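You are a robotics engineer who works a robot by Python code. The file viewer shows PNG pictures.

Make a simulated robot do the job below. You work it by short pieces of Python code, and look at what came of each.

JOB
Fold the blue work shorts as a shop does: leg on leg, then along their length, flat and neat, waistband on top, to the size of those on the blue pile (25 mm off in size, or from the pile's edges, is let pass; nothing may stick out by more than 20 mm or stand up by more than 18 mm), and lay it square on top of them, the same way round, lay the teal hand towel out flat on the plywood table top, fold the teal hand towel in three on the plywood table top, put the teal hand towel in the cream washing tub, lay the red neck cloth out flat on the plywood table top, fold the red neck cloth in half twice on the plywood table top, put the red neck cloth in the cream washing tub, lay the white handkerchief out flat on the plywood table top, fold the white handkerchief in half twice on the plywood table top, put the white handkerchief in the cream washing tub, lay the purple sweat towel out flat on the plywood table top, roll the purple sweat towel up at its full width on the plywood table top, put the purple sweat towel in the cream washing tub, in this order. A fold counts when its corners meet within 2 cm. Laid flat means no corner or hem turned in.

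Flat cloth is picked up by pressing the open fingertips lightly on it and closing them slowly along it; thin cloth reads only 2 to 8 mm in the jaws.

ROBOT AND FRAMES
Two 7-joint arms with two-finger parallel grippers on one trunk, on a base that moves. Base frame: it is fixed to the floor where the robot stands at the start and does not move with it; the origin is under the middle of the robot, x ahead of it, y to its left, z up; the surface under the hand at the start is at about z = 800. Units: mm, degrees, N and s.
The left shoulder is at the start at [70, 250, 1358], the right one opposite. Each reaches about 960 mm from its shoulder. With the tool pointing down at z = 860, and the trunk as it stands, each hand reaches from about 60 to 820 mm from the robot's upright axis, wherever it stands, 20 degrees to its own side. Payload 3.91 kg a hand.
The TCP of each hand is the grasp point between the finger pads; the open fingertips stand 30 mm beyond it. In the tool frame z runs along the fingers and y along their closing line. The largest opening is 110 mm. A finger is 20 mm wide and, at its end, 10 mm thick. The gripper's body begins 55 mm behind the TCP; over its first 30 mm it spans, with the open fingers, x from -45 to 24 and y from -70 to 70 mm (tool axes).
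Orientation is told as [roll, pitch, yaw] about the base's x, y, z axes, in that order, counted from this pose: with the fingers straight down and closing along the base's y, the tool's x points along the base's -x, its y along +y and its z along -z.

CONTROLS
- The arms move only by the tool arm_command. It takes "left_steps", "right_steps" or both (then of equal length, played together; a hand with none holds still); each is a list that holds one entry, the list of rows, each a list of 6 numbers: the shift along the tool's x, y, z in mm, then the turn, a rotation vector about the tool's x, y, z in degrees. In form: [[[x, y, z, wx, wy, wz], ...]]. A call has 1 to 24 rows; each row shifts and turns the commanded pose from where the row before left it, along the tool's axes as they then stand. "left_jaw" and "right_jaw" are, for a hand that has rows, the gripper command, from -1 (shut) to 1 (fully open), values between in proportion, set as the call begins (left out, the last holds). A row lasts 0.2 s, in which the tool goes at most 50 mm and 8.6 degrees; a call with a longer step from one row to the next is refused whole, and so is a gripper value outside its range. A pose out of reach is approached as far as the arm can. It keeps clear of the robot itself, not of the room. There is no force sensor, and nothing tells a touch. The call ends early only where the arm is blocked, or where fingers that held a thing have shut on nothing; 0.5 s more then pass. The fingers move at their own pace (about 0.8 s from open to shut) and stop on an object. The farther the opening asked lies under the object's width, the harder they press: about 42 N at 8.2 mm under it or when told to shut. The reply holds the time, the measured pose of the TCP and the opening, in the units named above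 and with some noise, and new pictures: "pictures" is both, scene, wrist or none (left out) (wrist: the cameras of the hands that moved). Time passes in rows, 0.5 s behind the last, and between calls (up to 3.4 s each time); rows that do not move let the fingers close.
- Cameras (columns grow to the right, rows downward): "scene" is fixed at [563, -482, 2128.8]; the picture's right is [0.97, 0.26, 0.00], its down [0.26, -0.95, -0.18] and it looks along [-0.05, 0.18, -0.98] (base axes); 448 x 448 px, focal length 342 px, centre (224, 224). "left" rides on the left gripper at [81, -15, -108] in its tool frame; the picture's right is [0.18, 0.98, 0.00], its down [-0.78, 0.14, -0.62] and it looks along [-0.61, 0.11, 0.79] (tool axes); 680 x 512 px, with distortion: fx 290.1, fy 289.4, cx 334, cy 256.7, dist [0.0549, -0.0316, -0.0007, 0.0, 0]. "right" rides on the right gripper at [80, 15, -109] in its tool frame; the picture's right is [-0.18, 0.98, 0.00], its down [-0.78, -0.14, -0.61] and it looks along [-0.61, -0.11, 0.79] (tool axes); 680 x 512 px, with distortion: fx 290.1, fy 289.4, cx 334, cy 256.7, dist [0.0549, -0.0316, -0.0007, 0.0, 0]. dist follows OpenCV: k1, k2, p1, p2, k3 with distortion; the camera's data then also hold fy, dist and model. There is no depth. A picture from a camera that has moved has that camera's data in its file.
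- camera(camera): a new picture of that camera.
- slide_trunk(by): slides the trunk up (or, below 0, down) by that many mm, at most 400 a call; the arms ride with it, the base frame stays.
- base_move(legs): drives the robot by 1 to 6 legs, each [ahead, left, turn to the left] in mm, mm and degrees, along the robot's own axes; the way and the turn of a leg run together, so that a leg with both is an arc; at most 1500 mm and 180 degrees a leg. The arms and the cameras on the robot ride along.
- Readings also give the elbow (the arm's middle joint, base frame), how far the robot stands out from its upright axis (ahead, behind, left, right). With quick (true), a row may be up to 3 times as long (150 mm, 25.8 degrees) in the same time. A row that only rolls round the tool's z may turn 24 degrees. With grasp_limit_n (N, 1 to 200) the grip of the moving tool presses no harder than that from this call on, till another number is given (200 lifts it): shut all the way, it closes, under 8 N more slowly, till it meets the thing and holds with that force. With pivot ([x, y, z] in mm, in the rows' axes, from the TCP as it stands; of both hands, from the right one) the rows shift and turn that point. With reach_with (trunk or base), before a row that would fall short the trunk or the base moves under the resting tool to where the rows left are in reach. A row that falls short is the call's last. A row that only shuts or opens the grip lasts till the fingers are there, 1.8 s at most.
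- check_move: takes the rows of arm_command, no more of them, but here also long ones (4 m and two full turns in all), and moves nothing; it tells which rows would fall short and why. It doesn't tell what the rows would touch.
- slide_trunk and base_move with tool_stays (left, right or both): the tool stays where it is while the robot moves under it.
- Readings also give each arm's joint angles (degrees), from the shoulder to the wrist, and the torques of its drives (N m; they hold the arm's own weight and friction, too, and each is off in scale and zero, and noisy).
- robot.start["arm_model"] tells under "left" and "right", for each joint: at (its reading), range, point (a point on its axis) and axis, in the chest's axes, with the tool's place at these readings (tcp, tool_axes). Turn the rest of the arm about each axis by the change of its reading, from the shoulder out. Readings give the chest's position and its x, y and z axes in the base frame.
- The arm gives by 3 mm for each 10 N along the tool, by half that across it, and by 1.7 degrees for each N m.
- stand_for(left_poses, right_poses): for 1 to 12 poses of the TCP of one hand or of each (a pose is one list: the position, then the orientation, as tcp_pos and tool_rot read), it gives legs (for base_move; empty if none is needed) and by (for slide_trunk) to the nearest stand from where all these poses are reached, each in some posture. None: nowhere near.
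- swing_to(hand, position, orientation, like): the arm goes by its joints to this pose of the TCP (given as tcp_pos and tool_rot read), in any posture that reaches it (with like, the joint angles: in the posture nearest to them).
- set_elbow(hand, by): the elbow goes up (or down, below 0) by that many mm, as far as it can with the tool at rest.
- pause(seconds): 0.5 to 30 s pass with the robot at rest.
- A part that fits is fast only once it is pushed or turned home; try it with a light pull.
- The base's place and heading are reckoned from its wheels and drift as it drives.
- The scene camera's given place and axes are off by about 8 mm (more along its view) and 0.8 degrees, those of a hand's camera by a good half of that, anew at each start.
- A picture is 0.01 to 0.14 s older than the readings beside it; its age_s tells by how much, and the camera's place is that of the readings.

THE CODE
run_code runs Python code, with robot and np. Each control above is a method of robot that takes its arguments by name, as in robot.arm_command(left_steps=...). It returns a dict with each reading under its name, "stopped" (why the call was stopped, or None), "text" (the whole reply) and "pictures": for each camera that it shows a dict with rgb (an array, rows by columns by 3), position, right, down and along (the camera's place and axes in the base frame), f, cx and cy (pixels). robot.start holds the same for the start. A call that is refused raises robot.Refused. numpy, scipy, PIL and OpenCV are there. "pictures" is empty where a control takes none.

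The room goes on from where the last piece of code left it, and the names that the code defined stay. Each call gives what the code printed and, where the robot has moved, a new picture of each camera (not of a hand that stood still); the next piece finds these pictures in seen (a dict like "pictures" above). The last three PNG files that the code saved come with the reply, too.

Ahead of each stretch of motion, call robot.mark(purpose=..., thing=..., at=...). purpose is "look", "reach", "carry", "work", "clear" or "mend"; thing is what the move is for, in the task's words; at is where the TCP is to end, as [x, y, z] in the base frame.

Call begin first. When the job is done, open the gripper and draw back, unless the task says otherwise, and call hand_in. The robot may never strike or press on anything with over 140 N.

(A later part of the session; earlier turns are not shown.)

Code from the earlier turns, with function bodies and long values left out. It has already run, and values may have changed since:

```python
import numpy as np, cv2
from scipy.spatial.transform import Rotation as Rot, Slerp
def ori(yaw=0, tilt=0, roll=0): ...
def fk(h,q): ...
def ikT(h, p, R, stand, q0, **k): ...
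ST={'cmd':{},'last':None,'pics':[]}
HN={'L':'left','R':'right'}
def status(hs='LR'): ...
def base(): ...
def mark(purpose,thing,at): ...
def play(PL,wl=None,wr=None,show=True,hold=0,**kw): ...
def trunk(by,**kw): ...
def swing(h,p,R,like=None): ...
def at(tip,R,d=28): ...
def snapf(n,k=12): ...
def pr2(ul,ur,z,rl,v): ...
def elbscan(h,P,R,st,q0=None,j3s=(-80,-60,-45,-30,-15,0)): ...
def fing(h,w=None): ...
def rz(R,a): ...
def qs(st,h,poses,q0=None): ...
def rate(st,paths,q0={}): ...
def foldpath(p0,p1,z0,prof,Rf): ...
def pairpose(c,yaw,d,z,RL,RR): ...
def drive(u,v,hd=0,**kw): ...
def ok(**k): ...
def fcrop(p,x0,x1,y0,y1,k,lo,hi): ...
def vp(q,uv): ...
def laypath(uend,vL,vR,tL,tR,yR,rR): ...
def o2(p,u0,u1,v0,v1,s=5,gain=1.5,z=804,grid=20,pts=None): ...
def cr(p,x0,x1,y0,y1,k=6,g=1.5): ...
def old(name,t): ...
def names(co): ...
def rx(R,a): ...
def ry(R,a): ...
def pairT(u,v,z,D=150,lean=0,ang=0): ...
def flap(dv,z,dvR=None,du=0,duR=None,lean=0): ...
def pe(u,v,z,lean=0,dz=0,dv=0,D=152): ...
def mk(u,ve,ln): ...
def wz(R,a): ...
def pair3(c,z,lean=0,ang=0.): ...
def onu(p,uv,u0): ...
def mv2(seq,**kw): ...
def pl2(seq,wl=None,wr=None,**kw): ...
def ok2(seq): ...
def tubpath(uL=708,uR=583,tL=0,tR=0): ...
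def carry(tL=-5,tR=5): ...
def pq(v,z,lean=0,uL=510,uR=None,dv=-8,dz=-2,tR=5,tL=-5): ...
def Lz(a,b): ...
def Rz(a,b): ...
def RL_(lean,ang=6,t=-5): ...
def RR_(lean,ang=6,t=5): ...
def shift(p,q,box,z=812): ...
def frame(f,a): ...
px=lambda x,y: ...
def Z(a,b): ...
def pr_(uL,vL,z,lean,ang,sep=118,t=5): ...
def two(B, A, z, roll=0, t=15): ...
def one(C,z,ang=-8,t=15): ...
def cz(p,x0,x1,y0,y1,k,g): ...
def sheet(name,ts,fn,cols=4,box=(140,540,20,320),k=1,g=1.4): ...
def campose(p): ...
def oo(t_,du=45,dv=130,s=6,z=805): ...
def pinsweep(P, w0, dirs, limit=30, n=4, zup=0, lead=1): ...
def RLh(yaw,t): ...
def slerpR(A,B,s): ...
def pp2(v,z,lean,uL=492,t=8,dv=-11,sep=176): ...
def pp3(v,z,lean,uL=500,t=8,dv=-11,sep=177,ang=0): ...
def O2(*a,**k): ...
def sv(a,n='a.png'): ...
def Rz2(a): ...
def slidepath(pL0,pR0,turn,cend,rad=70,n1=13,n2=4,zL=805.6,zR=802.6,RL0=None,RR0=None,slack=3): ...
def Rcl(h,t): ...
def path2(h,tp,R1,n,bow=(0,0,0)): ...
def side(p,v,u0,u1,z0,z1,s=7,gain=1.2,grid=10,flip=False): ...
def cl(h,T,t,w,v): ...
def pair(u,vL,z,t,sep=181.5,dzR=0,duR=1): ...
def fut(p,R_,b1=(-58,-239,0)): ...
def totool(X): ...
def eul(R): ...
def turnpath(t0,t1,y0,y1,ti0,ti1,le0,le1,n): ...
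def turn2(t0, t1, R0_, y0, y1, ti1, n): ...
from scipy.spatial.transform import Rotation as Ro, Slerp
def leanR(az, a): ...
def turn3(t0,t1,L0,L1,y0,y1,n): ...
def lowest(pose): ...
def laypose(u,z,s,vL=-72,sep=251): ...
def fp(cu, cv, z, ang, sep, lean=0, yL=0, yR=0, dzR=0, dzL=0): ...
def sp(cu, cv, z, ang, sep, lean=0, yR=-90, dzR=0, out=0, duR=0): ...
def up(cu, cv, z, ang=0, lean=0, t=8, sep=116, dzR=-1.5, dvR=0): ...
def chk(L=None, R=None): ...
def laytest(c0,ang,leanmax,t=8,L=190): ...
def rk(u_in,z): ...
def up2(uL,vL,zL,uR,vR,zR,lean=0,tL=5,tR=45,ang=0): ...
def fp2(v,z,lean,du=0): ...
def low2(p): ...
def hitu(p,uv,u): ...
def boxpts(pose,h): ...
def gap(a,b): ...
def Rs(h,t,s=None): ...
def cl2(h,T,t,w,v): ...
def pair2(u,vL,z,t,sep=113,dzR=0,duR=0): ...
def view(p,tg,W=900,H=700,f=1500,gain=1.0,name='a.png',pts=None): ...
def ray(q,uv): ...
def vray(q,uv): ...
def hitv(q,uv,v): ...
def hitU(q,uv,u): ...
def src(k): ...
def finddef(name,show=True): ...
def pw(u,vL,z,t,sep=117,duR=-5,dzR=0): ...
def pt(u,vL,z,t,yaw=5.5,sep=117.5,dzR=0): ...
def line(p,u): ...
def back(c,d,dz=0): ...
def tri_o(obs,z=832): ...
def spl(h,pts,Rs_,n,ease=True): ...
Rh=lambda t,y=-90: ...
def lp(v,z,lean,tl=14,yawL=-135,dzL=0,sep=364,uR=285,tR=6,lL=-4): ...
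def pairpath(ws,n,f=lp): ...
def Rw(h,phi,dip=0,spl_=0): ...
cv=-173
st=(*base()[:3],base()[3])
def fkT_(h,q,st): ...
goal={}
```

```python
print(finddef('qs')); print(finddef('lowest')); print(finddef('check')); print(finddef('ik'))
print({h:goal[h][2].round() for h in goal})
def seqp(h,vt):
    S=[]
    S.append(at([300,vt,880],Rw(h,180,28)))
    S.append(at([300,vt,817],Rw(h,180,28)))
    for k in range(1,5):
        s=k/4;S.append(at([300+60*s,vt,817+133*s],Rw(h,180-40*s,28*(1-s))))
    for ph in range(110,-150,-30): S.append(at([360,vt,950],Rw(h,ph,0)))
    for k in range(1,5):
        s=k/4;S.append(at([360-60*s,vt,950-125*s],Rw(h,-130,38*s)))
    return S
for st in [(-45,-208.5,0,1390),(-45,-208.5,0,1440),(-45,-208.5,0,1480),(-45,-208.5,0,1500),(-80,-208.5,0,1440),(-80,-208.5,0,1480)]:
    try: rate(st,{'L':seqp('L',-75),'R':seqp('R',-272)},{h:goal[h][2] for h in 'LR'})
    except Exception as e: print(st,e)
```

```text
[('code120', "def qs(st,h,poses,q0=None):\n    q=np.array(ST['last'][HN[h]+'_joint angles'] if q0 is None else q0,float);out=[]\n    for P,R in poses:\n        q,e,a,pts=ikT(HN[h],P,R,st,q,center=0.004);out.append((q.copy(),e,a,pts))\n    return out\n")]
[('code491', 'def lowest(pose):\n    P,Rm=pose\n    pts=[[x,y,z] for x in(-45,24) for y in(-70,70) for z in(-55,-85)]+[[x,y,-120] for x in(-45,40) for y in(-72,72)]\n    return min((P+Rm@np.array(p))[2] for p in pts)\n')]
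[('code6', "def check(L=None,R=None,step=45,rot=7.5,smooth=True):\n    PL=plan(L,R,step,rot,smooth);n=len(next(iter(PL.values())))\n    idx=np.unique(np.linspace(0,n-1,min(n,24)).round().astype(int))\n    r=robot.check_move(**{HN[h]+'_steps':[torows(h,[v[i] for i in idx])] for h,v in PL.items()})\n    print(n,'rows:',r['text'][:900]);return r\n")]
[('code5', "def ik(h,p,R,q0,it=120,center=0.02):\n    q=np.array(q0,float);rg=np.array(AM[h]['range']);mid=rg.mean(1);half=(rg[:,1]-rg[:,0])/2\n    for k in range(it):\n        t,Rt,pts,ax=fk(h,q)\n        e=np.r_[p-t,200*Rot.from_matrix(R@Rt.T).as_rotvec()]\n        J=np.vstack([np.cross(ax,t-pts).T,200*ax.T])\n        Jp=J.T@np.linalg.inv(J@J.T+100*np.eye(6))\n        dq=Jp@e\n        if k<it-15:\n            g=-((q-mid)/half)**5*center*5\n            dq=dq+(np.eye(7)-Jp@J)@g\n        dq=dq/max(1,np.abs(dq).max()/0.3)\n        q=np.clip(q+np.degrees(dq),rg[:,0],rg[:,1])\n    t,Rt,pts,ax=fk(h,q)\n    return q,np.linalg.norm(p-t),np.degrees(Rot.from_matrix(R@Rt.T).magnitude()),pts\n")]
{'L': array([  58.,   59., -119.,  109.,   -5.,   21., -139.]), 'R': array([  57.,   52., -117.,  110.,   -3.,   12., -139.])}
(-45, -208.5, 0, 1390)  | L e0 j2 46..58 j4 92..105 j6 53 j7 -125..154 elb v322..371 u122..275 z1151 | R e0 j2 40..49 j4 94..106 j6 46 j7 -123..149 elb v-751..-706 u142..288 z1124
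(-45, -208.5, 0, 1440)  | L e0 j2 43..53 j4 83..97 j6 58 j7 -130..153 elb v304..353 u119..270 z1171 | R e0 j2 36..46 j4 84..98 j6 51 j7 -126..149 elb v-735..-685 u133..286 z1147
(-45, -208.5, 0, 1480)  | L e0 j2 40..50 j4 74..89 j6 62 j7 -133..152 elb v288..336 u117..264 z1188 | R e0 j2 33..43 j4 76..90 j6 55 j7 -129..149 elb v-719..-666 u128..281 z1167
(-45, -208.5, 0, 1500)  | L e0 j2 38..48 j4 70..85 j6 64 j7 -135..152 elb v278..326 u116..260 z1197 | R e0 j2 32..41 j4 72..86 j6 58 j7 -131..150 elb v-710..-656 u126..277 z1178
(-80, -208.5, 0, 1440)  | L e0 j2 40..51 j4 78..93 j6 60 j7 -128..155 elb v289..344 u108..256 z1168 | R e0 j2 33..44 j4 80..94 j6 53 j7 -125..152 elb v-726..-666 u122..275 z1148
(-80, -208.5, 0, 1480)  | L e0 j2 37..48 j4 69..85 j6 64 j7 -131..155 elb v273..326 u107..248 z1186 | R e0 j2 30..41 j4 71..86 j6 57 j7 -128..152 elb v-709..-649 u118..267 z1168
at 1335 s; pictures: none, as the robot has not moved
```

```python
mark('reach','purple sweat towel',[300,-75,900])
trunk(90)
b_=base(); stn=(b_[0],b_[1],b_[2],b_[3]); print(stn)
for h,vt in (('L',-72),('R',-272)):
    P,R_=at([298,vt,895],Rw(h,180,28))
    q,e,a,pts=ikT(HN[h],P,R_,stn,goal[h][2],center=0.004)
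    goal[h]=(P,R_,q); print(h,q.round(),e,a,pts[3].round())
    q0=np.array(ST['last'][HN[h]+'_joint angles'],float)
    for s in np.linspace(0,1,9):
        t,Rt,pp=fkT_(h,q0+(q-q0)*s,stn); print('  ',(t+28*Rt[:,2]).round(),round(low2((t,Rt))),pp[3].round())
```

```text
L t 1336.2 [ 653.9 -294.   988.6] [-135.3   -7.2   12.5] err [0. 0. 0.] 0.0 w 21.8 q [  68   -6 -104   43   72  -55  -76] elb [ 387.  -21. 1327.]
R t 1336.2 [ 282.1 -340.1  980.4] [-0.1  5.8 34.8] err [0. 0. 0.] 0.0 w 19.8 q [  43   55 -100  121   37  -32   83] elb [ 189. -773. 1298.]
base [ -45.1 -208.5   -0.  1481. ]
(np.float64(-45.07522613499061), np.float64(-208.46696138448286), np.float64(-8.881784197001252e-16), np.float64(1481.0))
L [  34.   52.  -96.   93.  -22.   27. -133.] 3.694822225952521e-13 1.4785599597389144e-14 [ 169.  345. 1263.]
   [ 661. -294.  967.] 1026 [ 389.  -20. 1328.]
   [ 669. -256.  929.] 973 [ 381.   30. 1300.]
   [ 661. -223.  899.] 929 [ 366.   81. 1275.]
   [ 637. -195.  878.] 895 [ 343.  131. 1255.]
   [ 597. -171.  866.] 873 [ 314.  179. 1241.]
   [ 541. -149.  862.] 863 [ 281.  226. 1235.]
   [ 470. -127.  866.] 863 [ 245.  269. 1236.]
   [ 388. -102.  877.] 874 [ 207.  309. 1245.]
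   [298. -72. 895.] 894 [ 169.  345. 1263.]
R [  36.   45.  -99.   94.  -23.   19. -129.] 1.797546735911271e-13 2.556951545495331e-14 [ 197. -726. 1240.]
   [ 285. -323.  961.] 987 [ 192. -773. 1299.]
   [ 308. -314.  953.] 975 [ 193. -768. 1292.]
   [ 325. -304.  948.] 969 [ 195. -762. 1284.]
   [ 335. -295.  943.] 949 [ 196. -756. 1277.]
   [ 339. -286.  937.] 929 [ 197. -751. 1269.]
   [ 337. -279.  931.] 916 [ 197. -745. 1262.]
   [ 329. -274.  921.] 892 [ 197. -739. 1254.]
   [ 316. -271.  910.] 885 [ 197. -732. 1247.]
   [ 298. -272.  895.] 894 [ 197. -726. 1240.]
at 1336 s; pictures: scene, right, left
```

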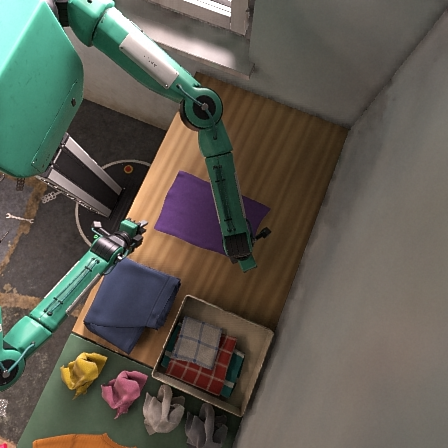

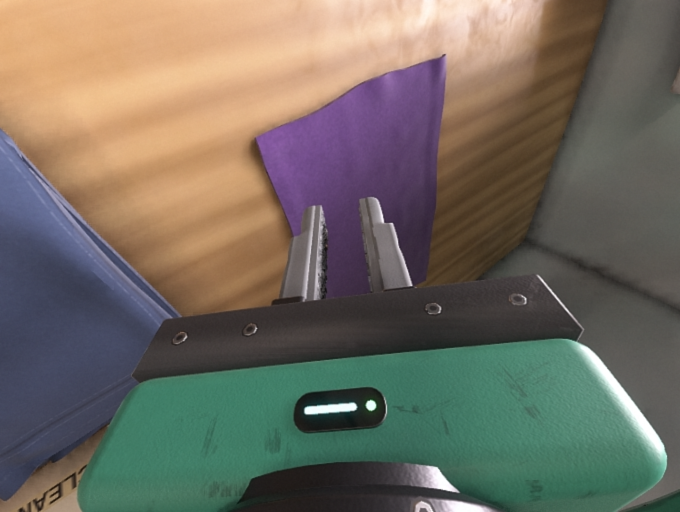

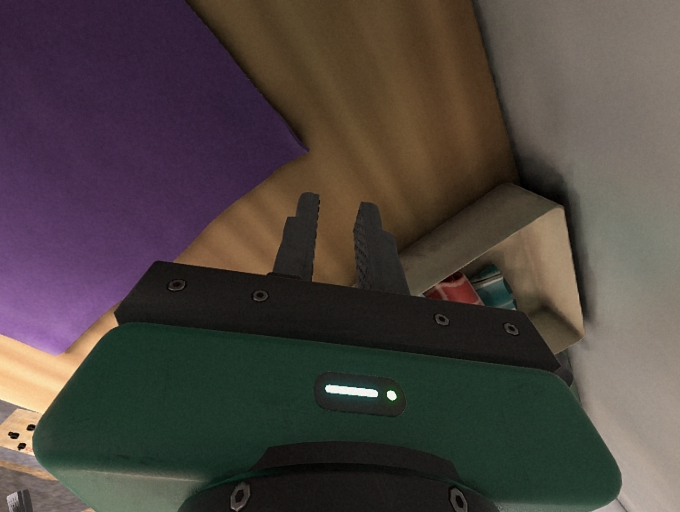

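```python
def nulls(h,P,R_,q,st,steps=(-4,-3,-2,-1,0,1,2,3,4),d=8):
    out={}
    for sgn in (1,-1):
        qq=np.array(q,float)
        for k in range(0,max(abs(s) for s in steps)+1):
            if k>0:
                t,Rt,pts,ax=fk(HN[h],qq); J=np.vstack([np.cross(ax,t-pts).T,200*ax.T])
                nv=np.linalg.svd(J)[2][-1]; 
                ref=np.cross(ax[0],pts[3]-pts[0])*nv[0]+np.cross(ax[1],pts[3]-pts[1])*nv[1]+np.cross(ax[2],pts[3]-pts[2])*nv[2]
                if ref[2]<0: nv=-nv
                qq=qq+sgn*d*nv
            qq,e,a,pts=ikT(HN[h],P,R_,st,qq,center=0)
            out[sgn*k]=(qq.copy(),e,a,pts[3])
    return dict(sorted(out.items()))
NS={}
for h in 'LR':
    NS[h]=nulls(h,*goal[h],stn,steps=range(8))
    for k,(q,e,a,E) in NS[h].items(): print(h,k,q.round(),round(e,1),E.round())
```

```text
L -7 [  12.   50.  -65.   93.  -55.   36. -110.] 0.0 [  91.  335. 1217.]
L -6 [  15.   51.  -70.   93.  -50.   34. -113.] 0.0 [ 103.  339. 1225.]
L -5 [  19.   51.  -75.   93.  -46.   32. -115.] 0.0 [ 115.  342. 1232.]
L -4 [  22.   52.  -79.   93.  -41.   31. -119.] 0.0 [ 127.  344. 1239.]
L -3 [  25.   52.  -84.   93.  -37.   29. -122.] 0.0 [ 138.  345. 1245.]
L -2 [  28.   52.  -88.   93.  -32.   28. -125.] 0.0 [ 149.  345. 1251.]
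L -1 [  31.   52.  -92.   93.  -27.   27. -129.] 0.0 [ 159.  345. 1257.]
L 0 [  34.   52.  -96.   93.  -22.   27. -133.] 0.0 [ 169.  345. 1263.]
L 1 [  36.   52. -100.   93.  -17.   26. -137.] 0.0 [ 179.  344. 1268.]
L 2 [  39.   51. -104.   93.  -12.   26. -140.] 0.0 [ 188.  342. 1273.]
L 3 [  41.   51. -108.   93.   -6.   25. -145.] 0.0 [ 198.  341. 1278.]
L 4 [  44.   50. -111.   93.   -1.   25. -149.] 0.0 [ 207.  338. 1283.]
L 5 [  46.   50. -115.   93.    4.   25. -153.] 0.0 [ 216.  336. 1288.]
L 6 [  49.   49. -118.   93.   10.   25. -157.] 0.0 [ 226.  332. 1293.]
L 7 [  51.   48. -122.   93.   15.   26. -161.] 0.0 [ 235.  329. 1298.]
R -7 [  18.   44.  -74.   94.  -59.   28. -102.] 0.0 [ 124. -723. 1198.]
R -6 [  21.   45.  -78.   94.  -55.   26. -105.] 0.0 [ 136. -725. 1205.]
R -5 [  24.   45.  -82.   94.  -50.   24. -109.] 0.0 [ 148. -727. 1212.]
R -4 [  27.   45.  -86.   94.  -45.   23. -112.] 0.0 [ 160. -728. 1218.]
R -3 [  29.   45.  -90.   94.  -40.   21. -116.] 0.0 [ 170. -728. 1224.]
R -2 [  32.   45.  -93.   94.  -34.   20. -120.] 0.0 [ 180. -728. 1230.]
R -1 [  34.   45.  -97.   94.  -29.   19. -124.] 0.0 [ 189. -727. 1235.]
R 0 [  36.   45.  -99.   94.  -23.   19. -129.] 0.0 [ 197. -726. 1240.]
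R 1 [  38.   45. -102.   94.  -18.   18. -133.] 0.0 [ 205. -725. 1244.]
R 2 [  40.   44. -105.   94.  -12.   18. -138.] 0.0 [ 213. -723. 1248.]
R 3 [  41.   44. -108.   94.   -6.   17. -142.] 0.0 [ 221. -722. 1253.]
R 4 [  43.   43. -110.   94.   -1.   17. -147.] 0.0 [ 228. -720. 1257.]
R 5 [  45.   43. -113.   94.    5.   17. -152.] 0.0 [ 235. -717. 1261.]
R 6 [  46.   42. -115.   94.   11.   18. -157.] 0.0 [ 243. -715. 1265.]
R 7 [  48.   42. -117.   94.   17.   18. -161.] 0.0 [ 250. -712. 1269.]
at 1336 s; pictures: none, as the robot has not moved
```

```python
mark('reach','purple sweat towel',goal['L'][0])
swing('L',goal['L'][0],goal['L'][1],NS['L'][5][0])
ps=snapf('scene',12)
sv(O2(ps,220,740,-380,20,s=2,z=806,gain=1.4,grid=20),'a.png')
```

```text
L t 1339.8 [298.4 -47.9 908.1] [ 90.  -62.1   0.2] err [ 0.4 -0.6 -0. ] 0.3 w 21.8 q [  44   51 -111   93   -2   25 -148] elb [ 205.  340. 1282.]
at 1340 s; pictures: scene, left, _o.png, a.png
```

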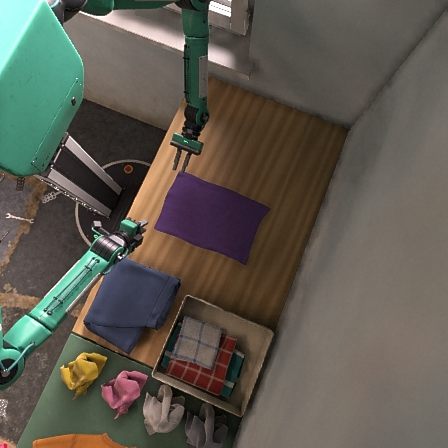

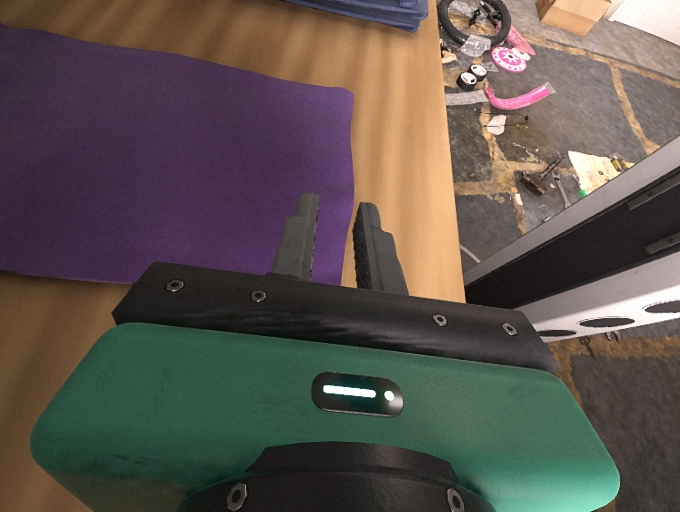

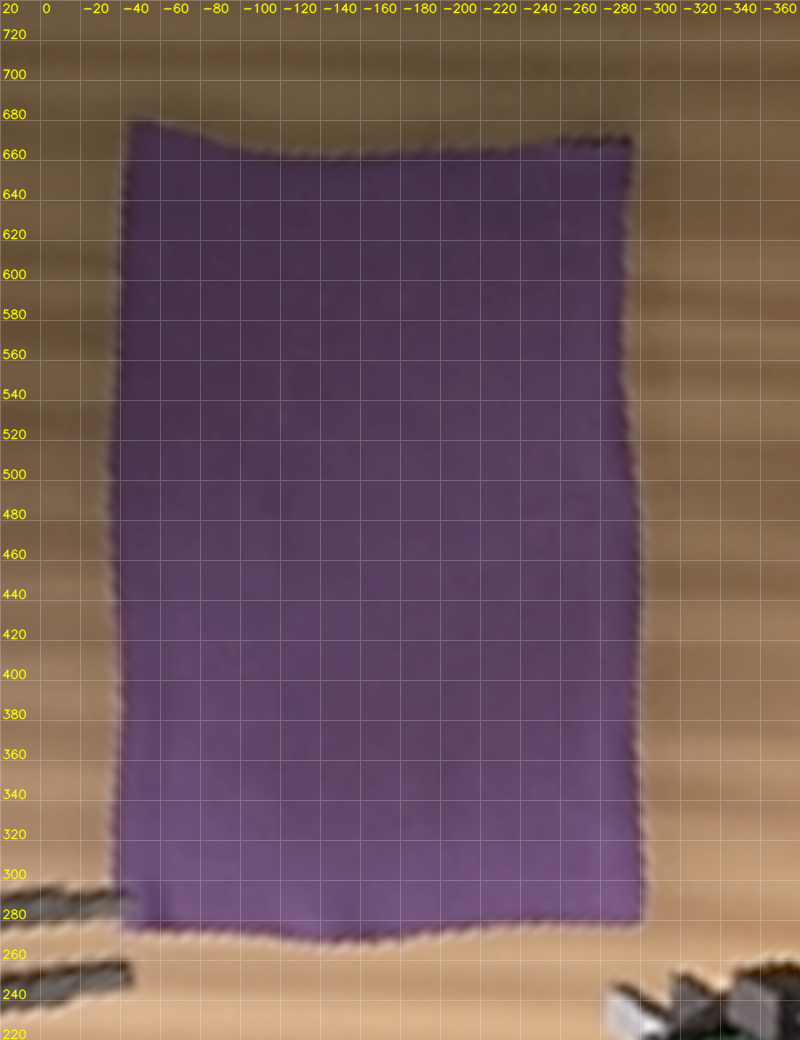

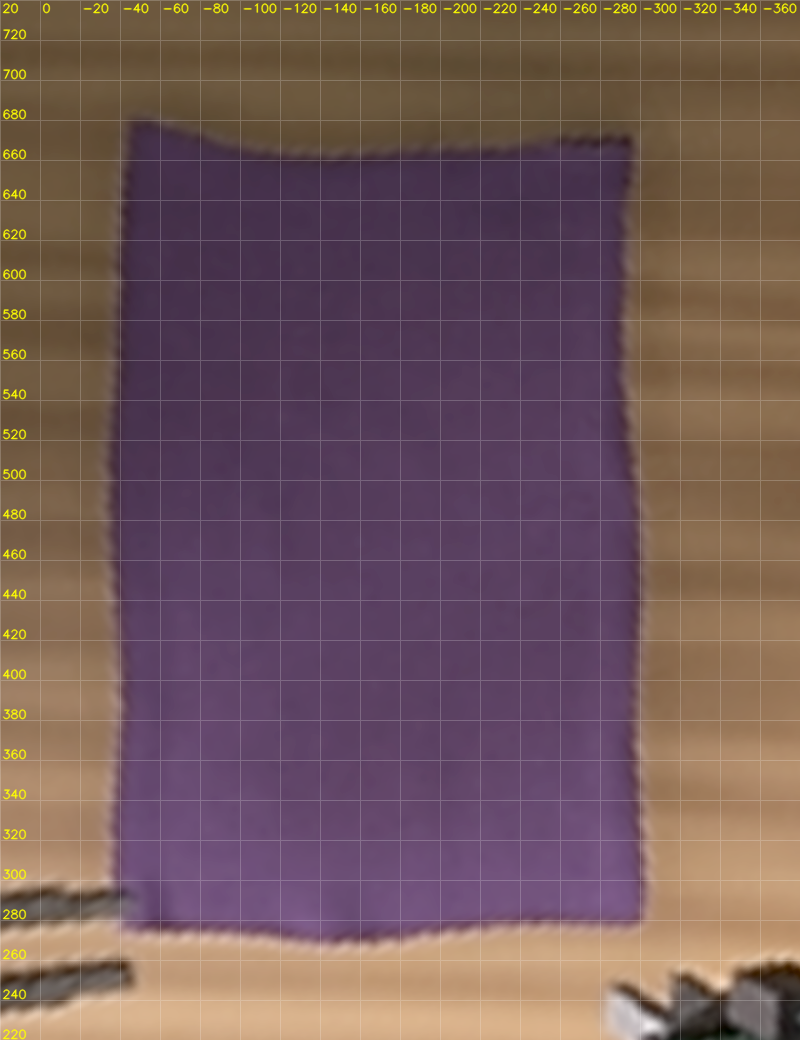

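```python
pr0=snapf('right',6)
mark('reach','purple sweat towel',goal['R'][0])
swing('R',goal['R'][0],goal['R'][1],NS['R'][6][0])
pl=snapf('left',8); pr=snapf('right',8)
a=O2(pl,240,380,-340,0,s=3,z=807,gain=1.5,grid=20)
b=O2(pr,240,380,-340,0,s=3,z=807,gain=1.5,grid=20)
c=O2(pr0,240,380,-340,0,s=3,z=807,gain=1.5,grid=20)
sv(np.vstack([a,b,c]),'a.png')
```

```text
R t 1345.5 [ 298.4 -296.8  908.4] [-90.1 -62.1   0.1] err [ 0.4 -0.1  0.3] 0.2 w 19.8 q [  45   43 -112   94    5   17 -152] elb [ 232. -719. 1261.]
at 1346 s; pictures: scene, right, _o.png, a.png
```

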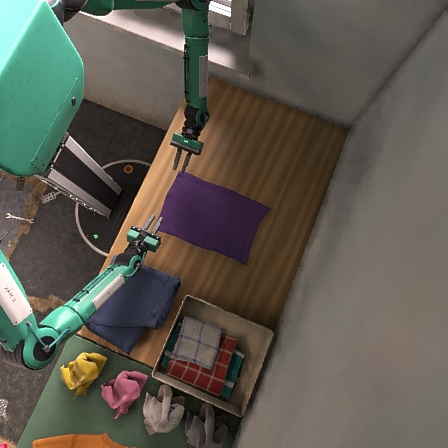

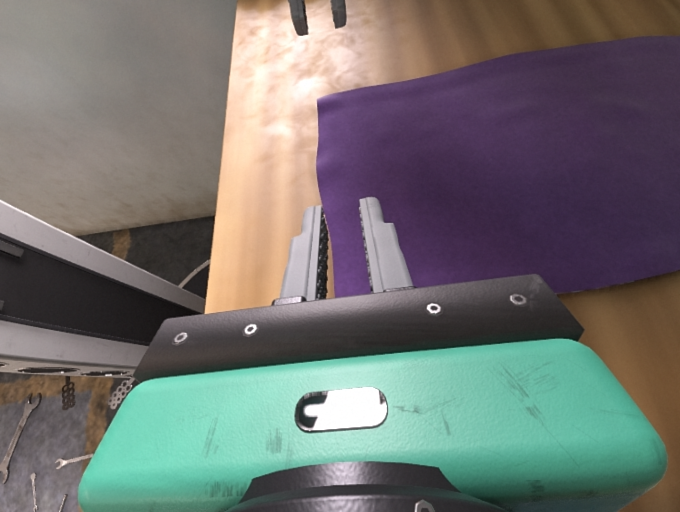

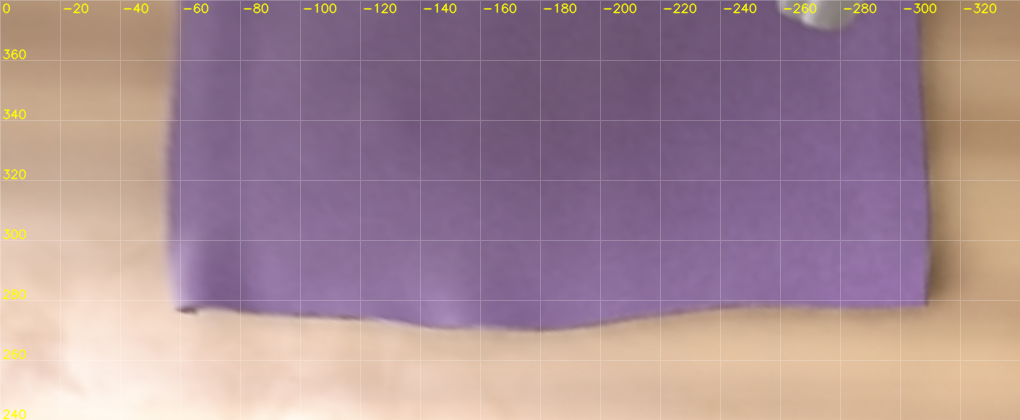

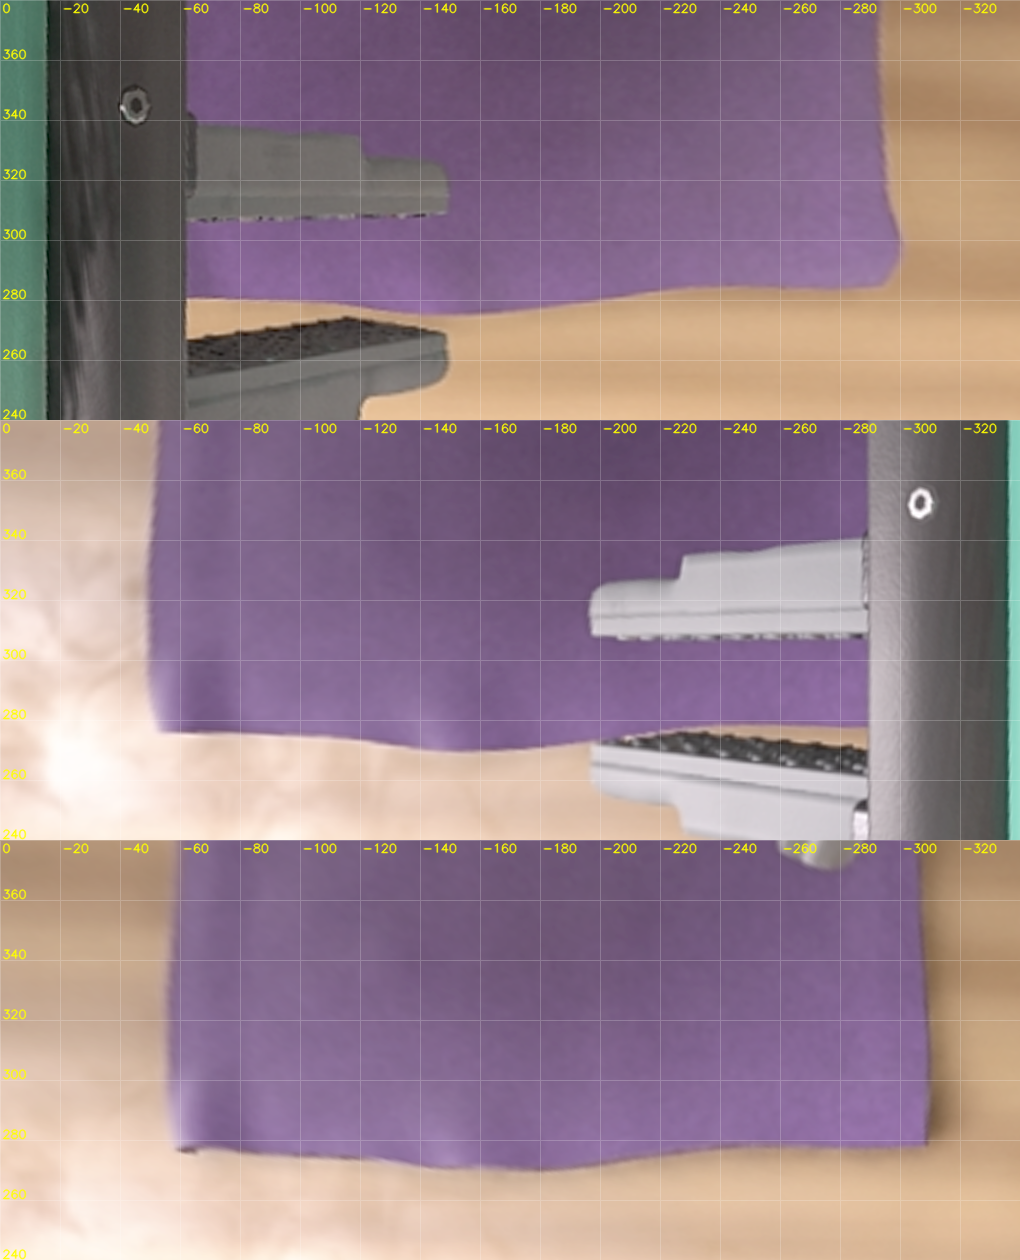

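```python
a=O2(pl,240,520,-340,0,s=2,z=807,gain=1.6,grid=20)
b=O2(pr,240,520,-340,0,s=2,z=807,gain=1.3,grid=20)
sv(np.hstack([a,b]),'a.png')
print(finddef('move'));print(finddef('plan'));print(finddef('note'))
print(ST['last']['text'][:1800])
```

```text
[('code6', 'def move(L=None,R=None,wl=None,wr=None,step=45,rot=7.5,smooth=True,**kw):\n    return play(plan(L,R,step,rot,smooth),wl,wr,**kw)\n')]
[('code6', "def plan(L=None,R=None,step=45,rot=7.5,smooth=True):\n    W={h:w for h,w in(('L',L),('R',R)) if w is not None}\n    N=len(next(iter(W.values())))\n    steps=np.broadcast_to(np.asarray(step,float),(N,))\n    F={};K={}\n    for h,w in W.items():\n        assert len(w)==N\n        ps=[ST['cmd'][h][0]];Rs=[ST['cmd'][h][1]]\n        for e in w:\n            if e is None: ps.append(ps[-1]);Rs.append(Rs[-1])\n            elif isinstance(e,tuple) and len(e)==2: ps.append(np.asarray(e[0],float));Rs.append(e[1])\n            else: ps.append(np.asarray(e,float));Rs.append(Rs[-1])\n        K[h]=(np.array(ps),Rs)\n    d=np.max([np.linalg.norm(np.diff(K[h][0],axis=0),axis=1) for h in W],0)\n    kn=np.r_[0,np.cumsum(np.sqrt(np.maximum(d,3)))]\n    for h in W:\n        ps,Rs=K[h]\n        fp=PchipInterpolator(kn,ps,axis=0) if smooth and N>1 else (lambda s,ps=ps:np.stack([np.interp(s,kn,ps[:,i]) for i in range(3)],-1))\n        F[h]=(fp,Slerp(kn,Rot.from_matrix(np.array(Rs))))\n    s=np.concatenate([np.linspace(kn[i],kn[i+1],41)[:-1] for i in range(N)]+[[kn[-1]]])\n    seg=np.repeat(np.arange(N),40)\n    c=np.full(len(s)-1,1e-6)\n    for h,(fp,fr) in F.items():\n        P=fp(s);Q=fr(s)\n        c=np.maximum(c,np.linalg.norm(np.diff(P,axis=0),axis=1)/steps[seg]);c=np.maximum(c,np.degrees((Q[:-1].inv()*Q[1:]).magnitude())/rot)\n    C=np.r_[0,np.cumsum(c)];n=max(1,int(np.ceil(C[-1]-1e-3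)))\n    sk=np.clip(np.interp(np.arange(1,n+1)*C[-1]/n,C,s),0,kn[-1])\n    return {h:list(zip(fp(sk),fr(sk).as_matrix())) for h,(fp,fr) in F.items()}\n")]
[('code6', "def note(r,show=True,hs='LR'):\n    if 'left_tcp_pos' in r: ST['last']=r\n    for k,p in r.get('pictures',{}).items():\n        q=camT(p);q['name']=k;q['t']=r.get('t');ST['pics'].append(q);ST[k]=q\n    if r.get('stopped'): print('STOPPED:',r['stopped'])\n    if show: status(hs)\n    return r\n")]
t: 1345.5
left_tcp_pos: [289.8, -86.1, 908.2]
left_tool_rot: [0.5, 62.0, 82.9]
left_width: 21.8
left_joint angles: [43.9, 50.6, -110.7, 93.0, -2.0, 25.0, -147.8]
left_joint torques: [11.38, 9.31, 5.84, 4.07, 0.11, 0.64, 0.06]
left_elbow: [246.9, 310.1, 1283.0]
right_tcp_pos: [257.1, -333.2, 908.4]
right_tool_rot: [0.2, 62.1, -97.4]
right_width: 19.8
right_joint angles: [45.0, 43.4, -112.4, 94.3, 5.4, 17.2, -152.3]
right_joint torques: [19.87, 6.37, 4.08, 4.01, -0.04, 1.09, -0.11]
right_elbow: [136.0, -743.1, 1261.1]
trunk travel left (down, up): [-916.0, 24.0]
robot x, y, heading: [-71.9, -200.8, -7.5]
stands out: [400.0, 290.0, 630.0, 590.0]
chest position: [-69.5, -200.0, 1480.3]
chest axes: [[0.9915, -0.1304, -0.0028], [0.1304, 0.9915, -0.0002], [0.0028, -0.0001, 1.0]]
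at 1346 s; pictures: _o.png, a.png
```

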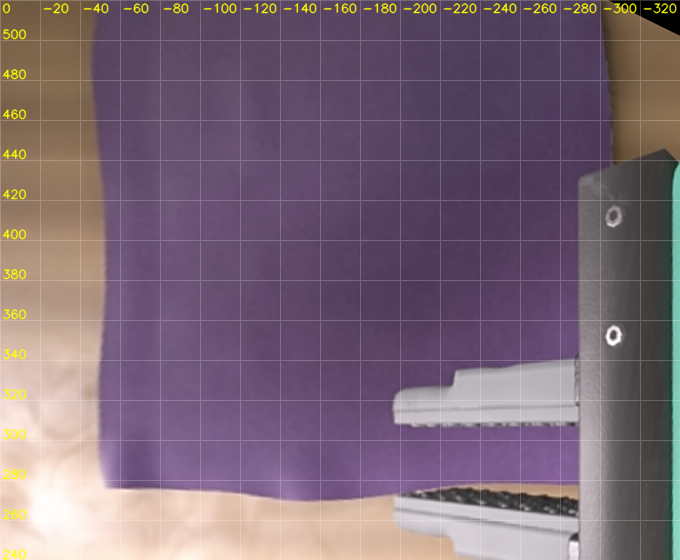

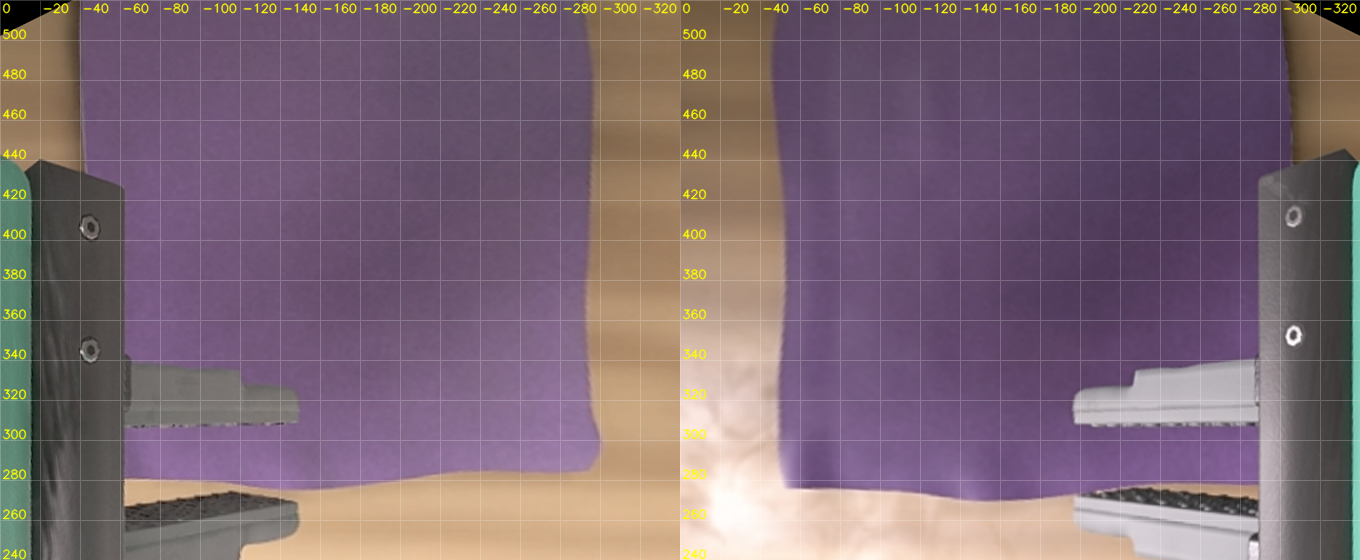

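```python
mark('reach','purple sweat towel',[308,-76,817])
PL=path2('L',[308,-76,819],Rw('L',180,30),6); PR=path2('R',[305,-274,817.5],Rw('R',180,30),6)
if ok(L=PL,R=PR):
    play({'L':PL,'R':PR},34,34)
    print(ST['last']['left_joint torques'],ST['last']['right_joint torques'])
    pl=snapf('left',6); pr=snapf('right',6)
    sv(np.hstack([cr(pl,240,440,130,310,3,1.6),cr(pr,240,440,130,310,3,1.2)]),'a.png')
```

```text
2 rows: every row is in reach
L t 1347.1 [308.6 -51.6 832.6] [ 89.9 -60.1   0.1] err [ 0.6  0.2 -0.4] 0.2 w 33.9 q [  38   42 -109   78   -1   29 -151] elb [ 210.  298. 1235.]
R t 1347.1 [ 304.5 -298.2  831.6] [-89.9 -60.2   0. ] err [-0.5  0.   0.1] 0.2 w 33.6 q [  38   37 -108   79    1   23 -151] elb [ 222. -682. 1215.]
[11.93, 9.31, 4.61, 3.98, 0.07, 0.53, 0.11] [18.84, 6.36, 4.07, 3.46, 0.01, 0.89, -0.17]
at 1347 s; pictures: scene, right, left, a.png
```

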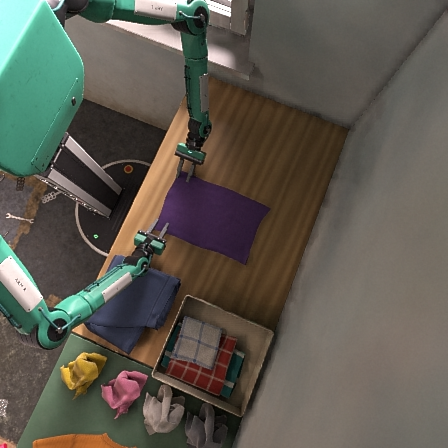

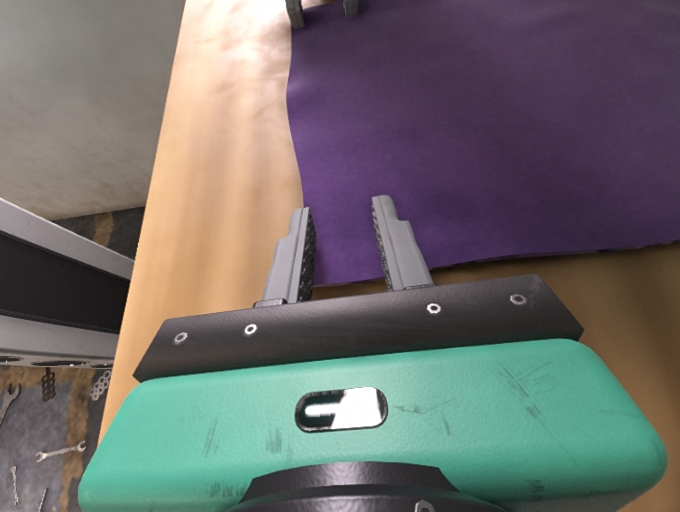

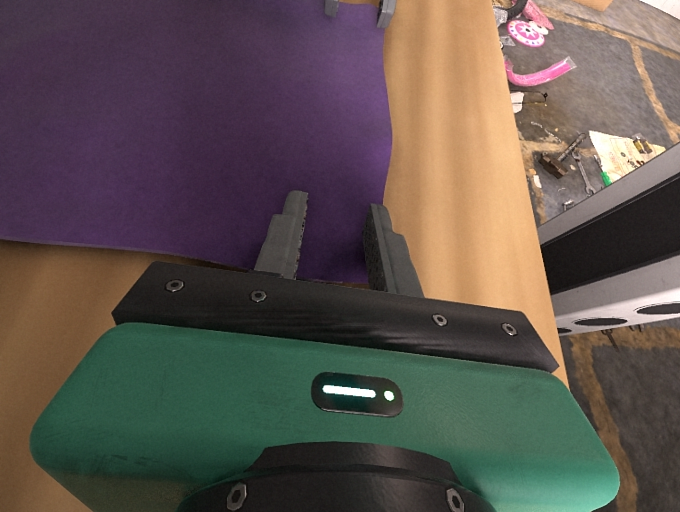

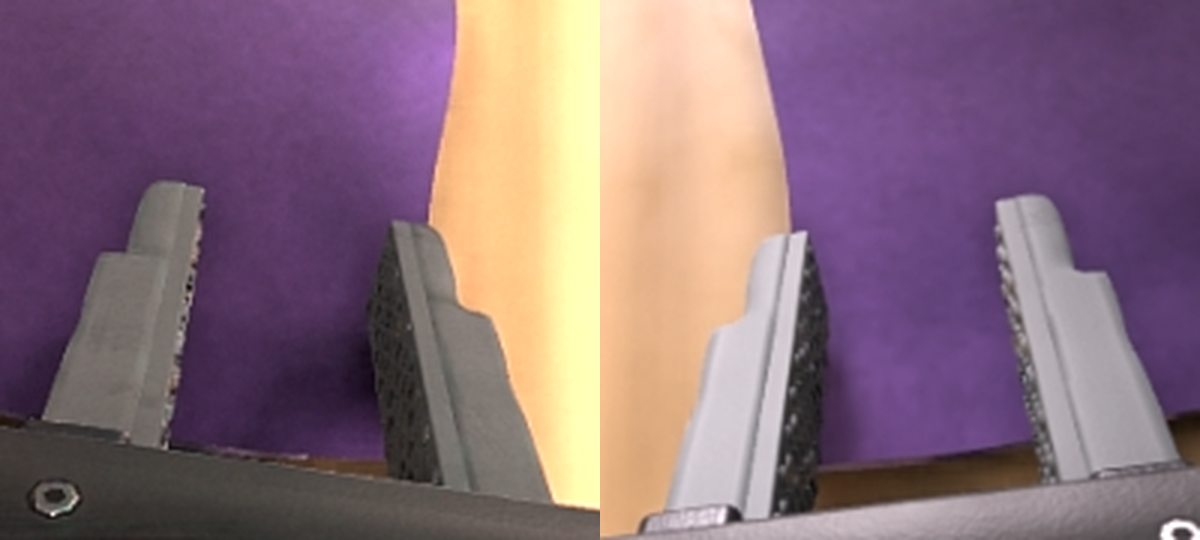

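```python
a=O2(pl,255,355,-140,-20,s=5,z=807,gain=1.7,grid=10)
b=O2(pr,255,355,-330,-210,s=5,z=807,gain=1.3,grid=10)
c=np.hstack([a,b])
d=np.hstack([cr(pl,300,420,0,60,5,1.5),cr(pr,265,385,0,60,5,1.2)])
sv(np.vstack([c,d]),'a.png')
```

```text
at 1347 s; pictures: _o.png, a.png
```

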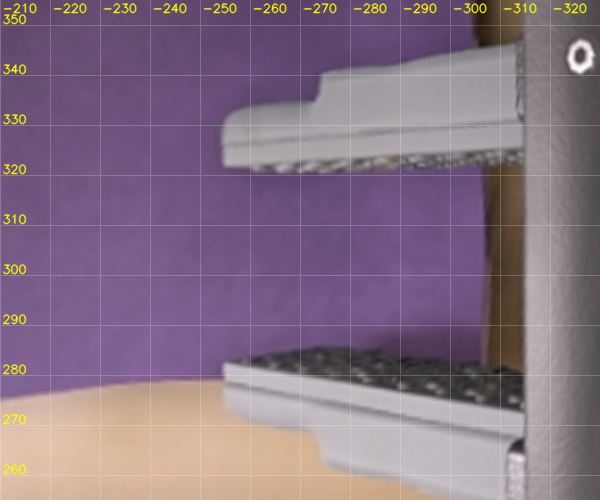

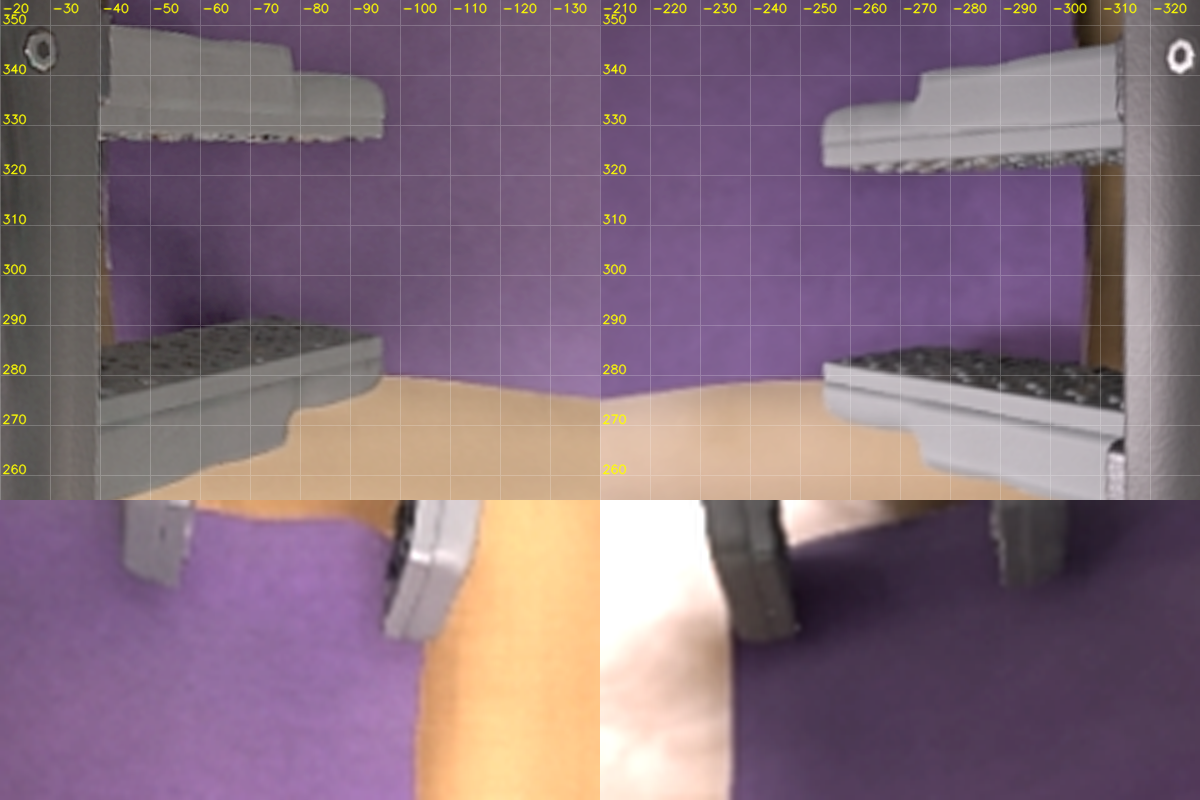

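```python
PL=[at([308.5,-76,816],Rw('L',180,30)),at([308.5,-76,813],Rw('L',180,30))]
PR=[at([310,-274,816],Rw('R',180,30)),at([310.5,-274,811.5],Rw('R',180,30))]
play({'L':PL,'R':PR})
print(ST['last']['left_joint torques'],ST['last']['right_joint torques'])
pl=snapf('left',6); pr=snapf('right',6)
d=np.hstack([cr(pl,300,420,0,60,5,1.5),cr(pr,265,385,0,60,5,1.2)])
sv(np.vstack([np.hstack([cr(pl,240,440,130,310,3,1.6),cr(pr,240,440,130,310,3,1.2)]),d]),'a.png')
```

```text
L t 1347.9 [308.7 -51.8 828. ] [ 89.9 -60.1   0. ] err [ 0.2 -0.1  1. ] 0.1 w 33.9 q [  38   42 -108   77   -1   30 -151] elb [ 208.  295. 1231.]
R t 1347.9 [ 309.9 -298.6  826.9] [-89.9 -60.3   0.1] err [-0.6 -0.4  1.4] 0.3 w 33.6 q [  38   36 -108   77    0   24 -150] elb [ 223. -678. 1213.]
[10.54, 8.7, 4.47, 2.41, 0.09, 0.4, 0.05] [17.03, 5.95, 3.47, 2.58, -0.03, 0.57, -0.17]
at 1348 s; pictures: scene, right, left, a.png
```

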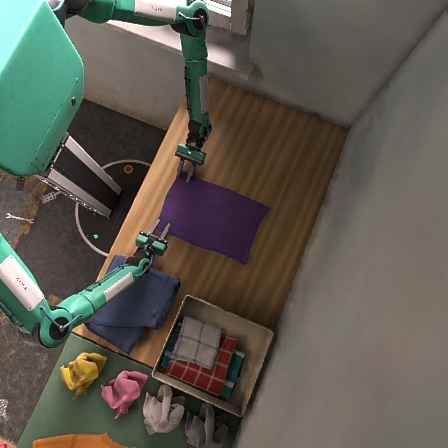

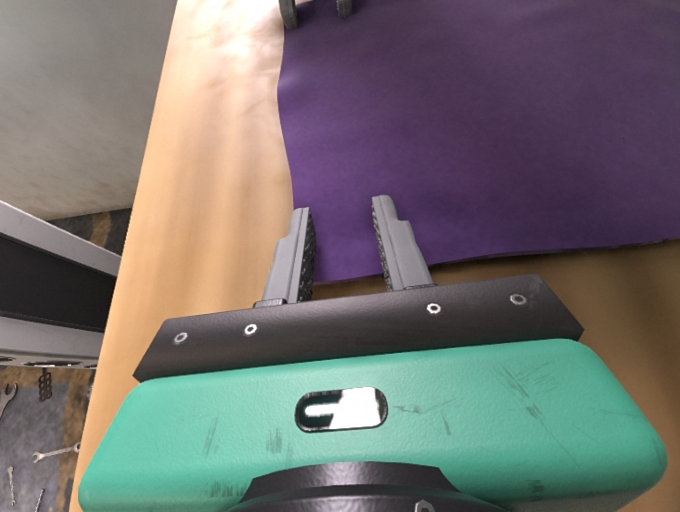

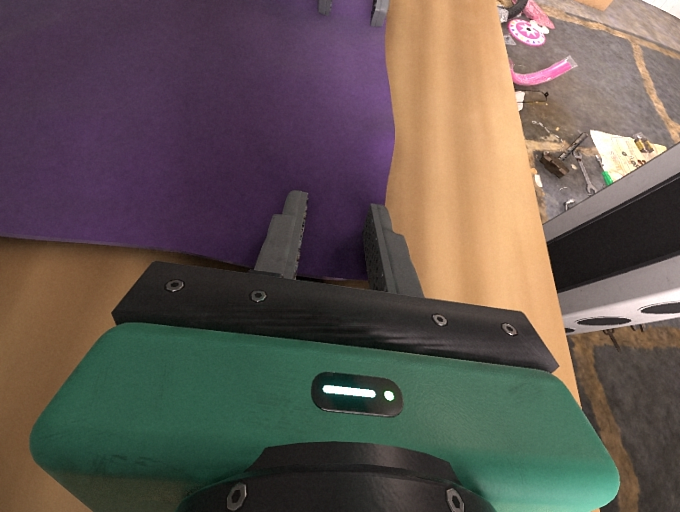

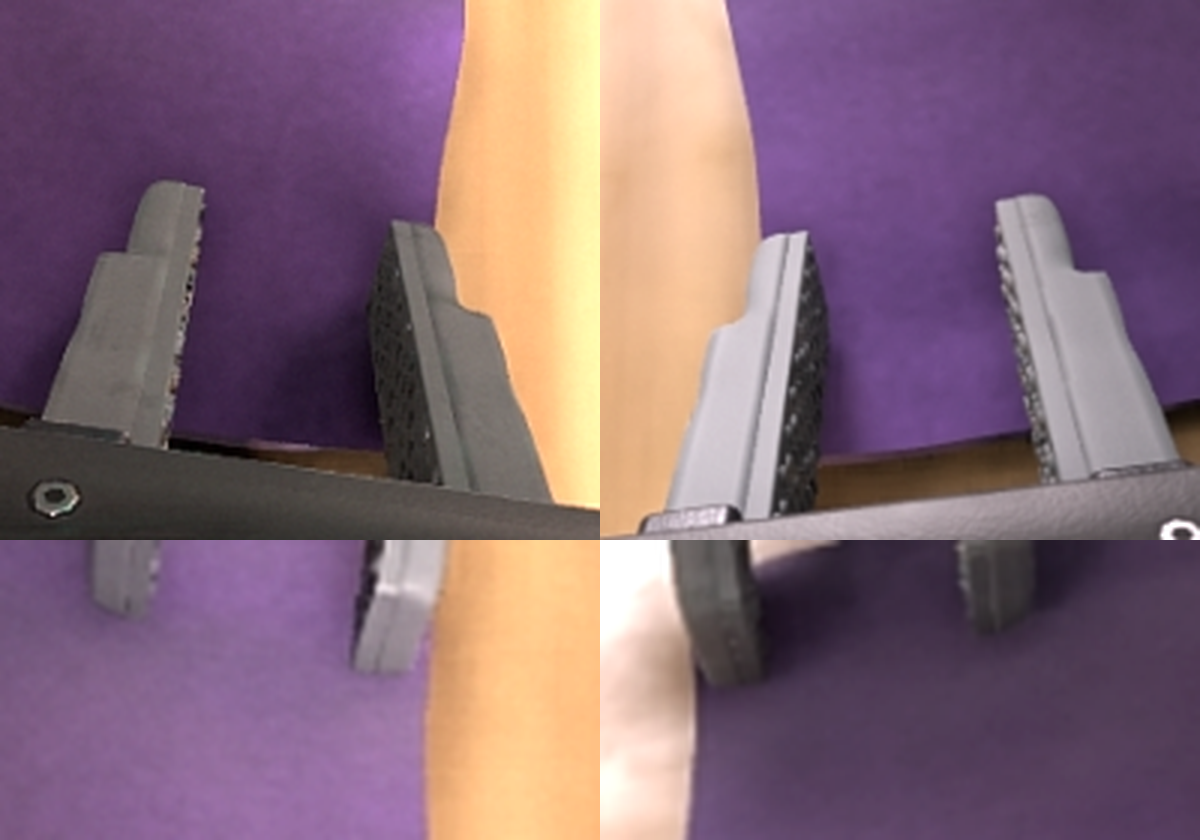

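```python
PL=[at([308.5,-76,812.6],Rw('L',180,30))]; PR=[at([310.5,-274,811.3],Rw('R',180,30))]
play({'L':PL,'R':PR},0,0,hold=5,grasp_limit_n=35)
pl=snapf('left',6); pr=snapf('right',6)
d=np.hstack([cr(pl,300,420,0,60,5,1.5),cr(pr,265,385,0,60,5,1.2)])
sv(np.vstack([np.hstack([cr(pl,240,440,130,310,3,1.6),cr(pr,240,440,130,310,3,1.2)]),d]),'a.png')
```

```text
L t 1350.0 [308.4 -52.3 827.9] [ 90.  -60.2  -0.1] err [-0.1 -0.5  1.3] 0.2 w 3.5 q [  38   42 -108   77   -1   30 -151] elb [ 207.  295. 1231.]
R t 1350.0 [ 310.2 -298.1  826.7] [-89.7 -60.1   0.1] err [-0.3  0.2  1.4] 0.4 w 3.5 q [  38   36 -108   77    0   24 -150] elb [ 224. -678. 1213.]
at 1350 s; pictures: scene, right, left, a.png
```

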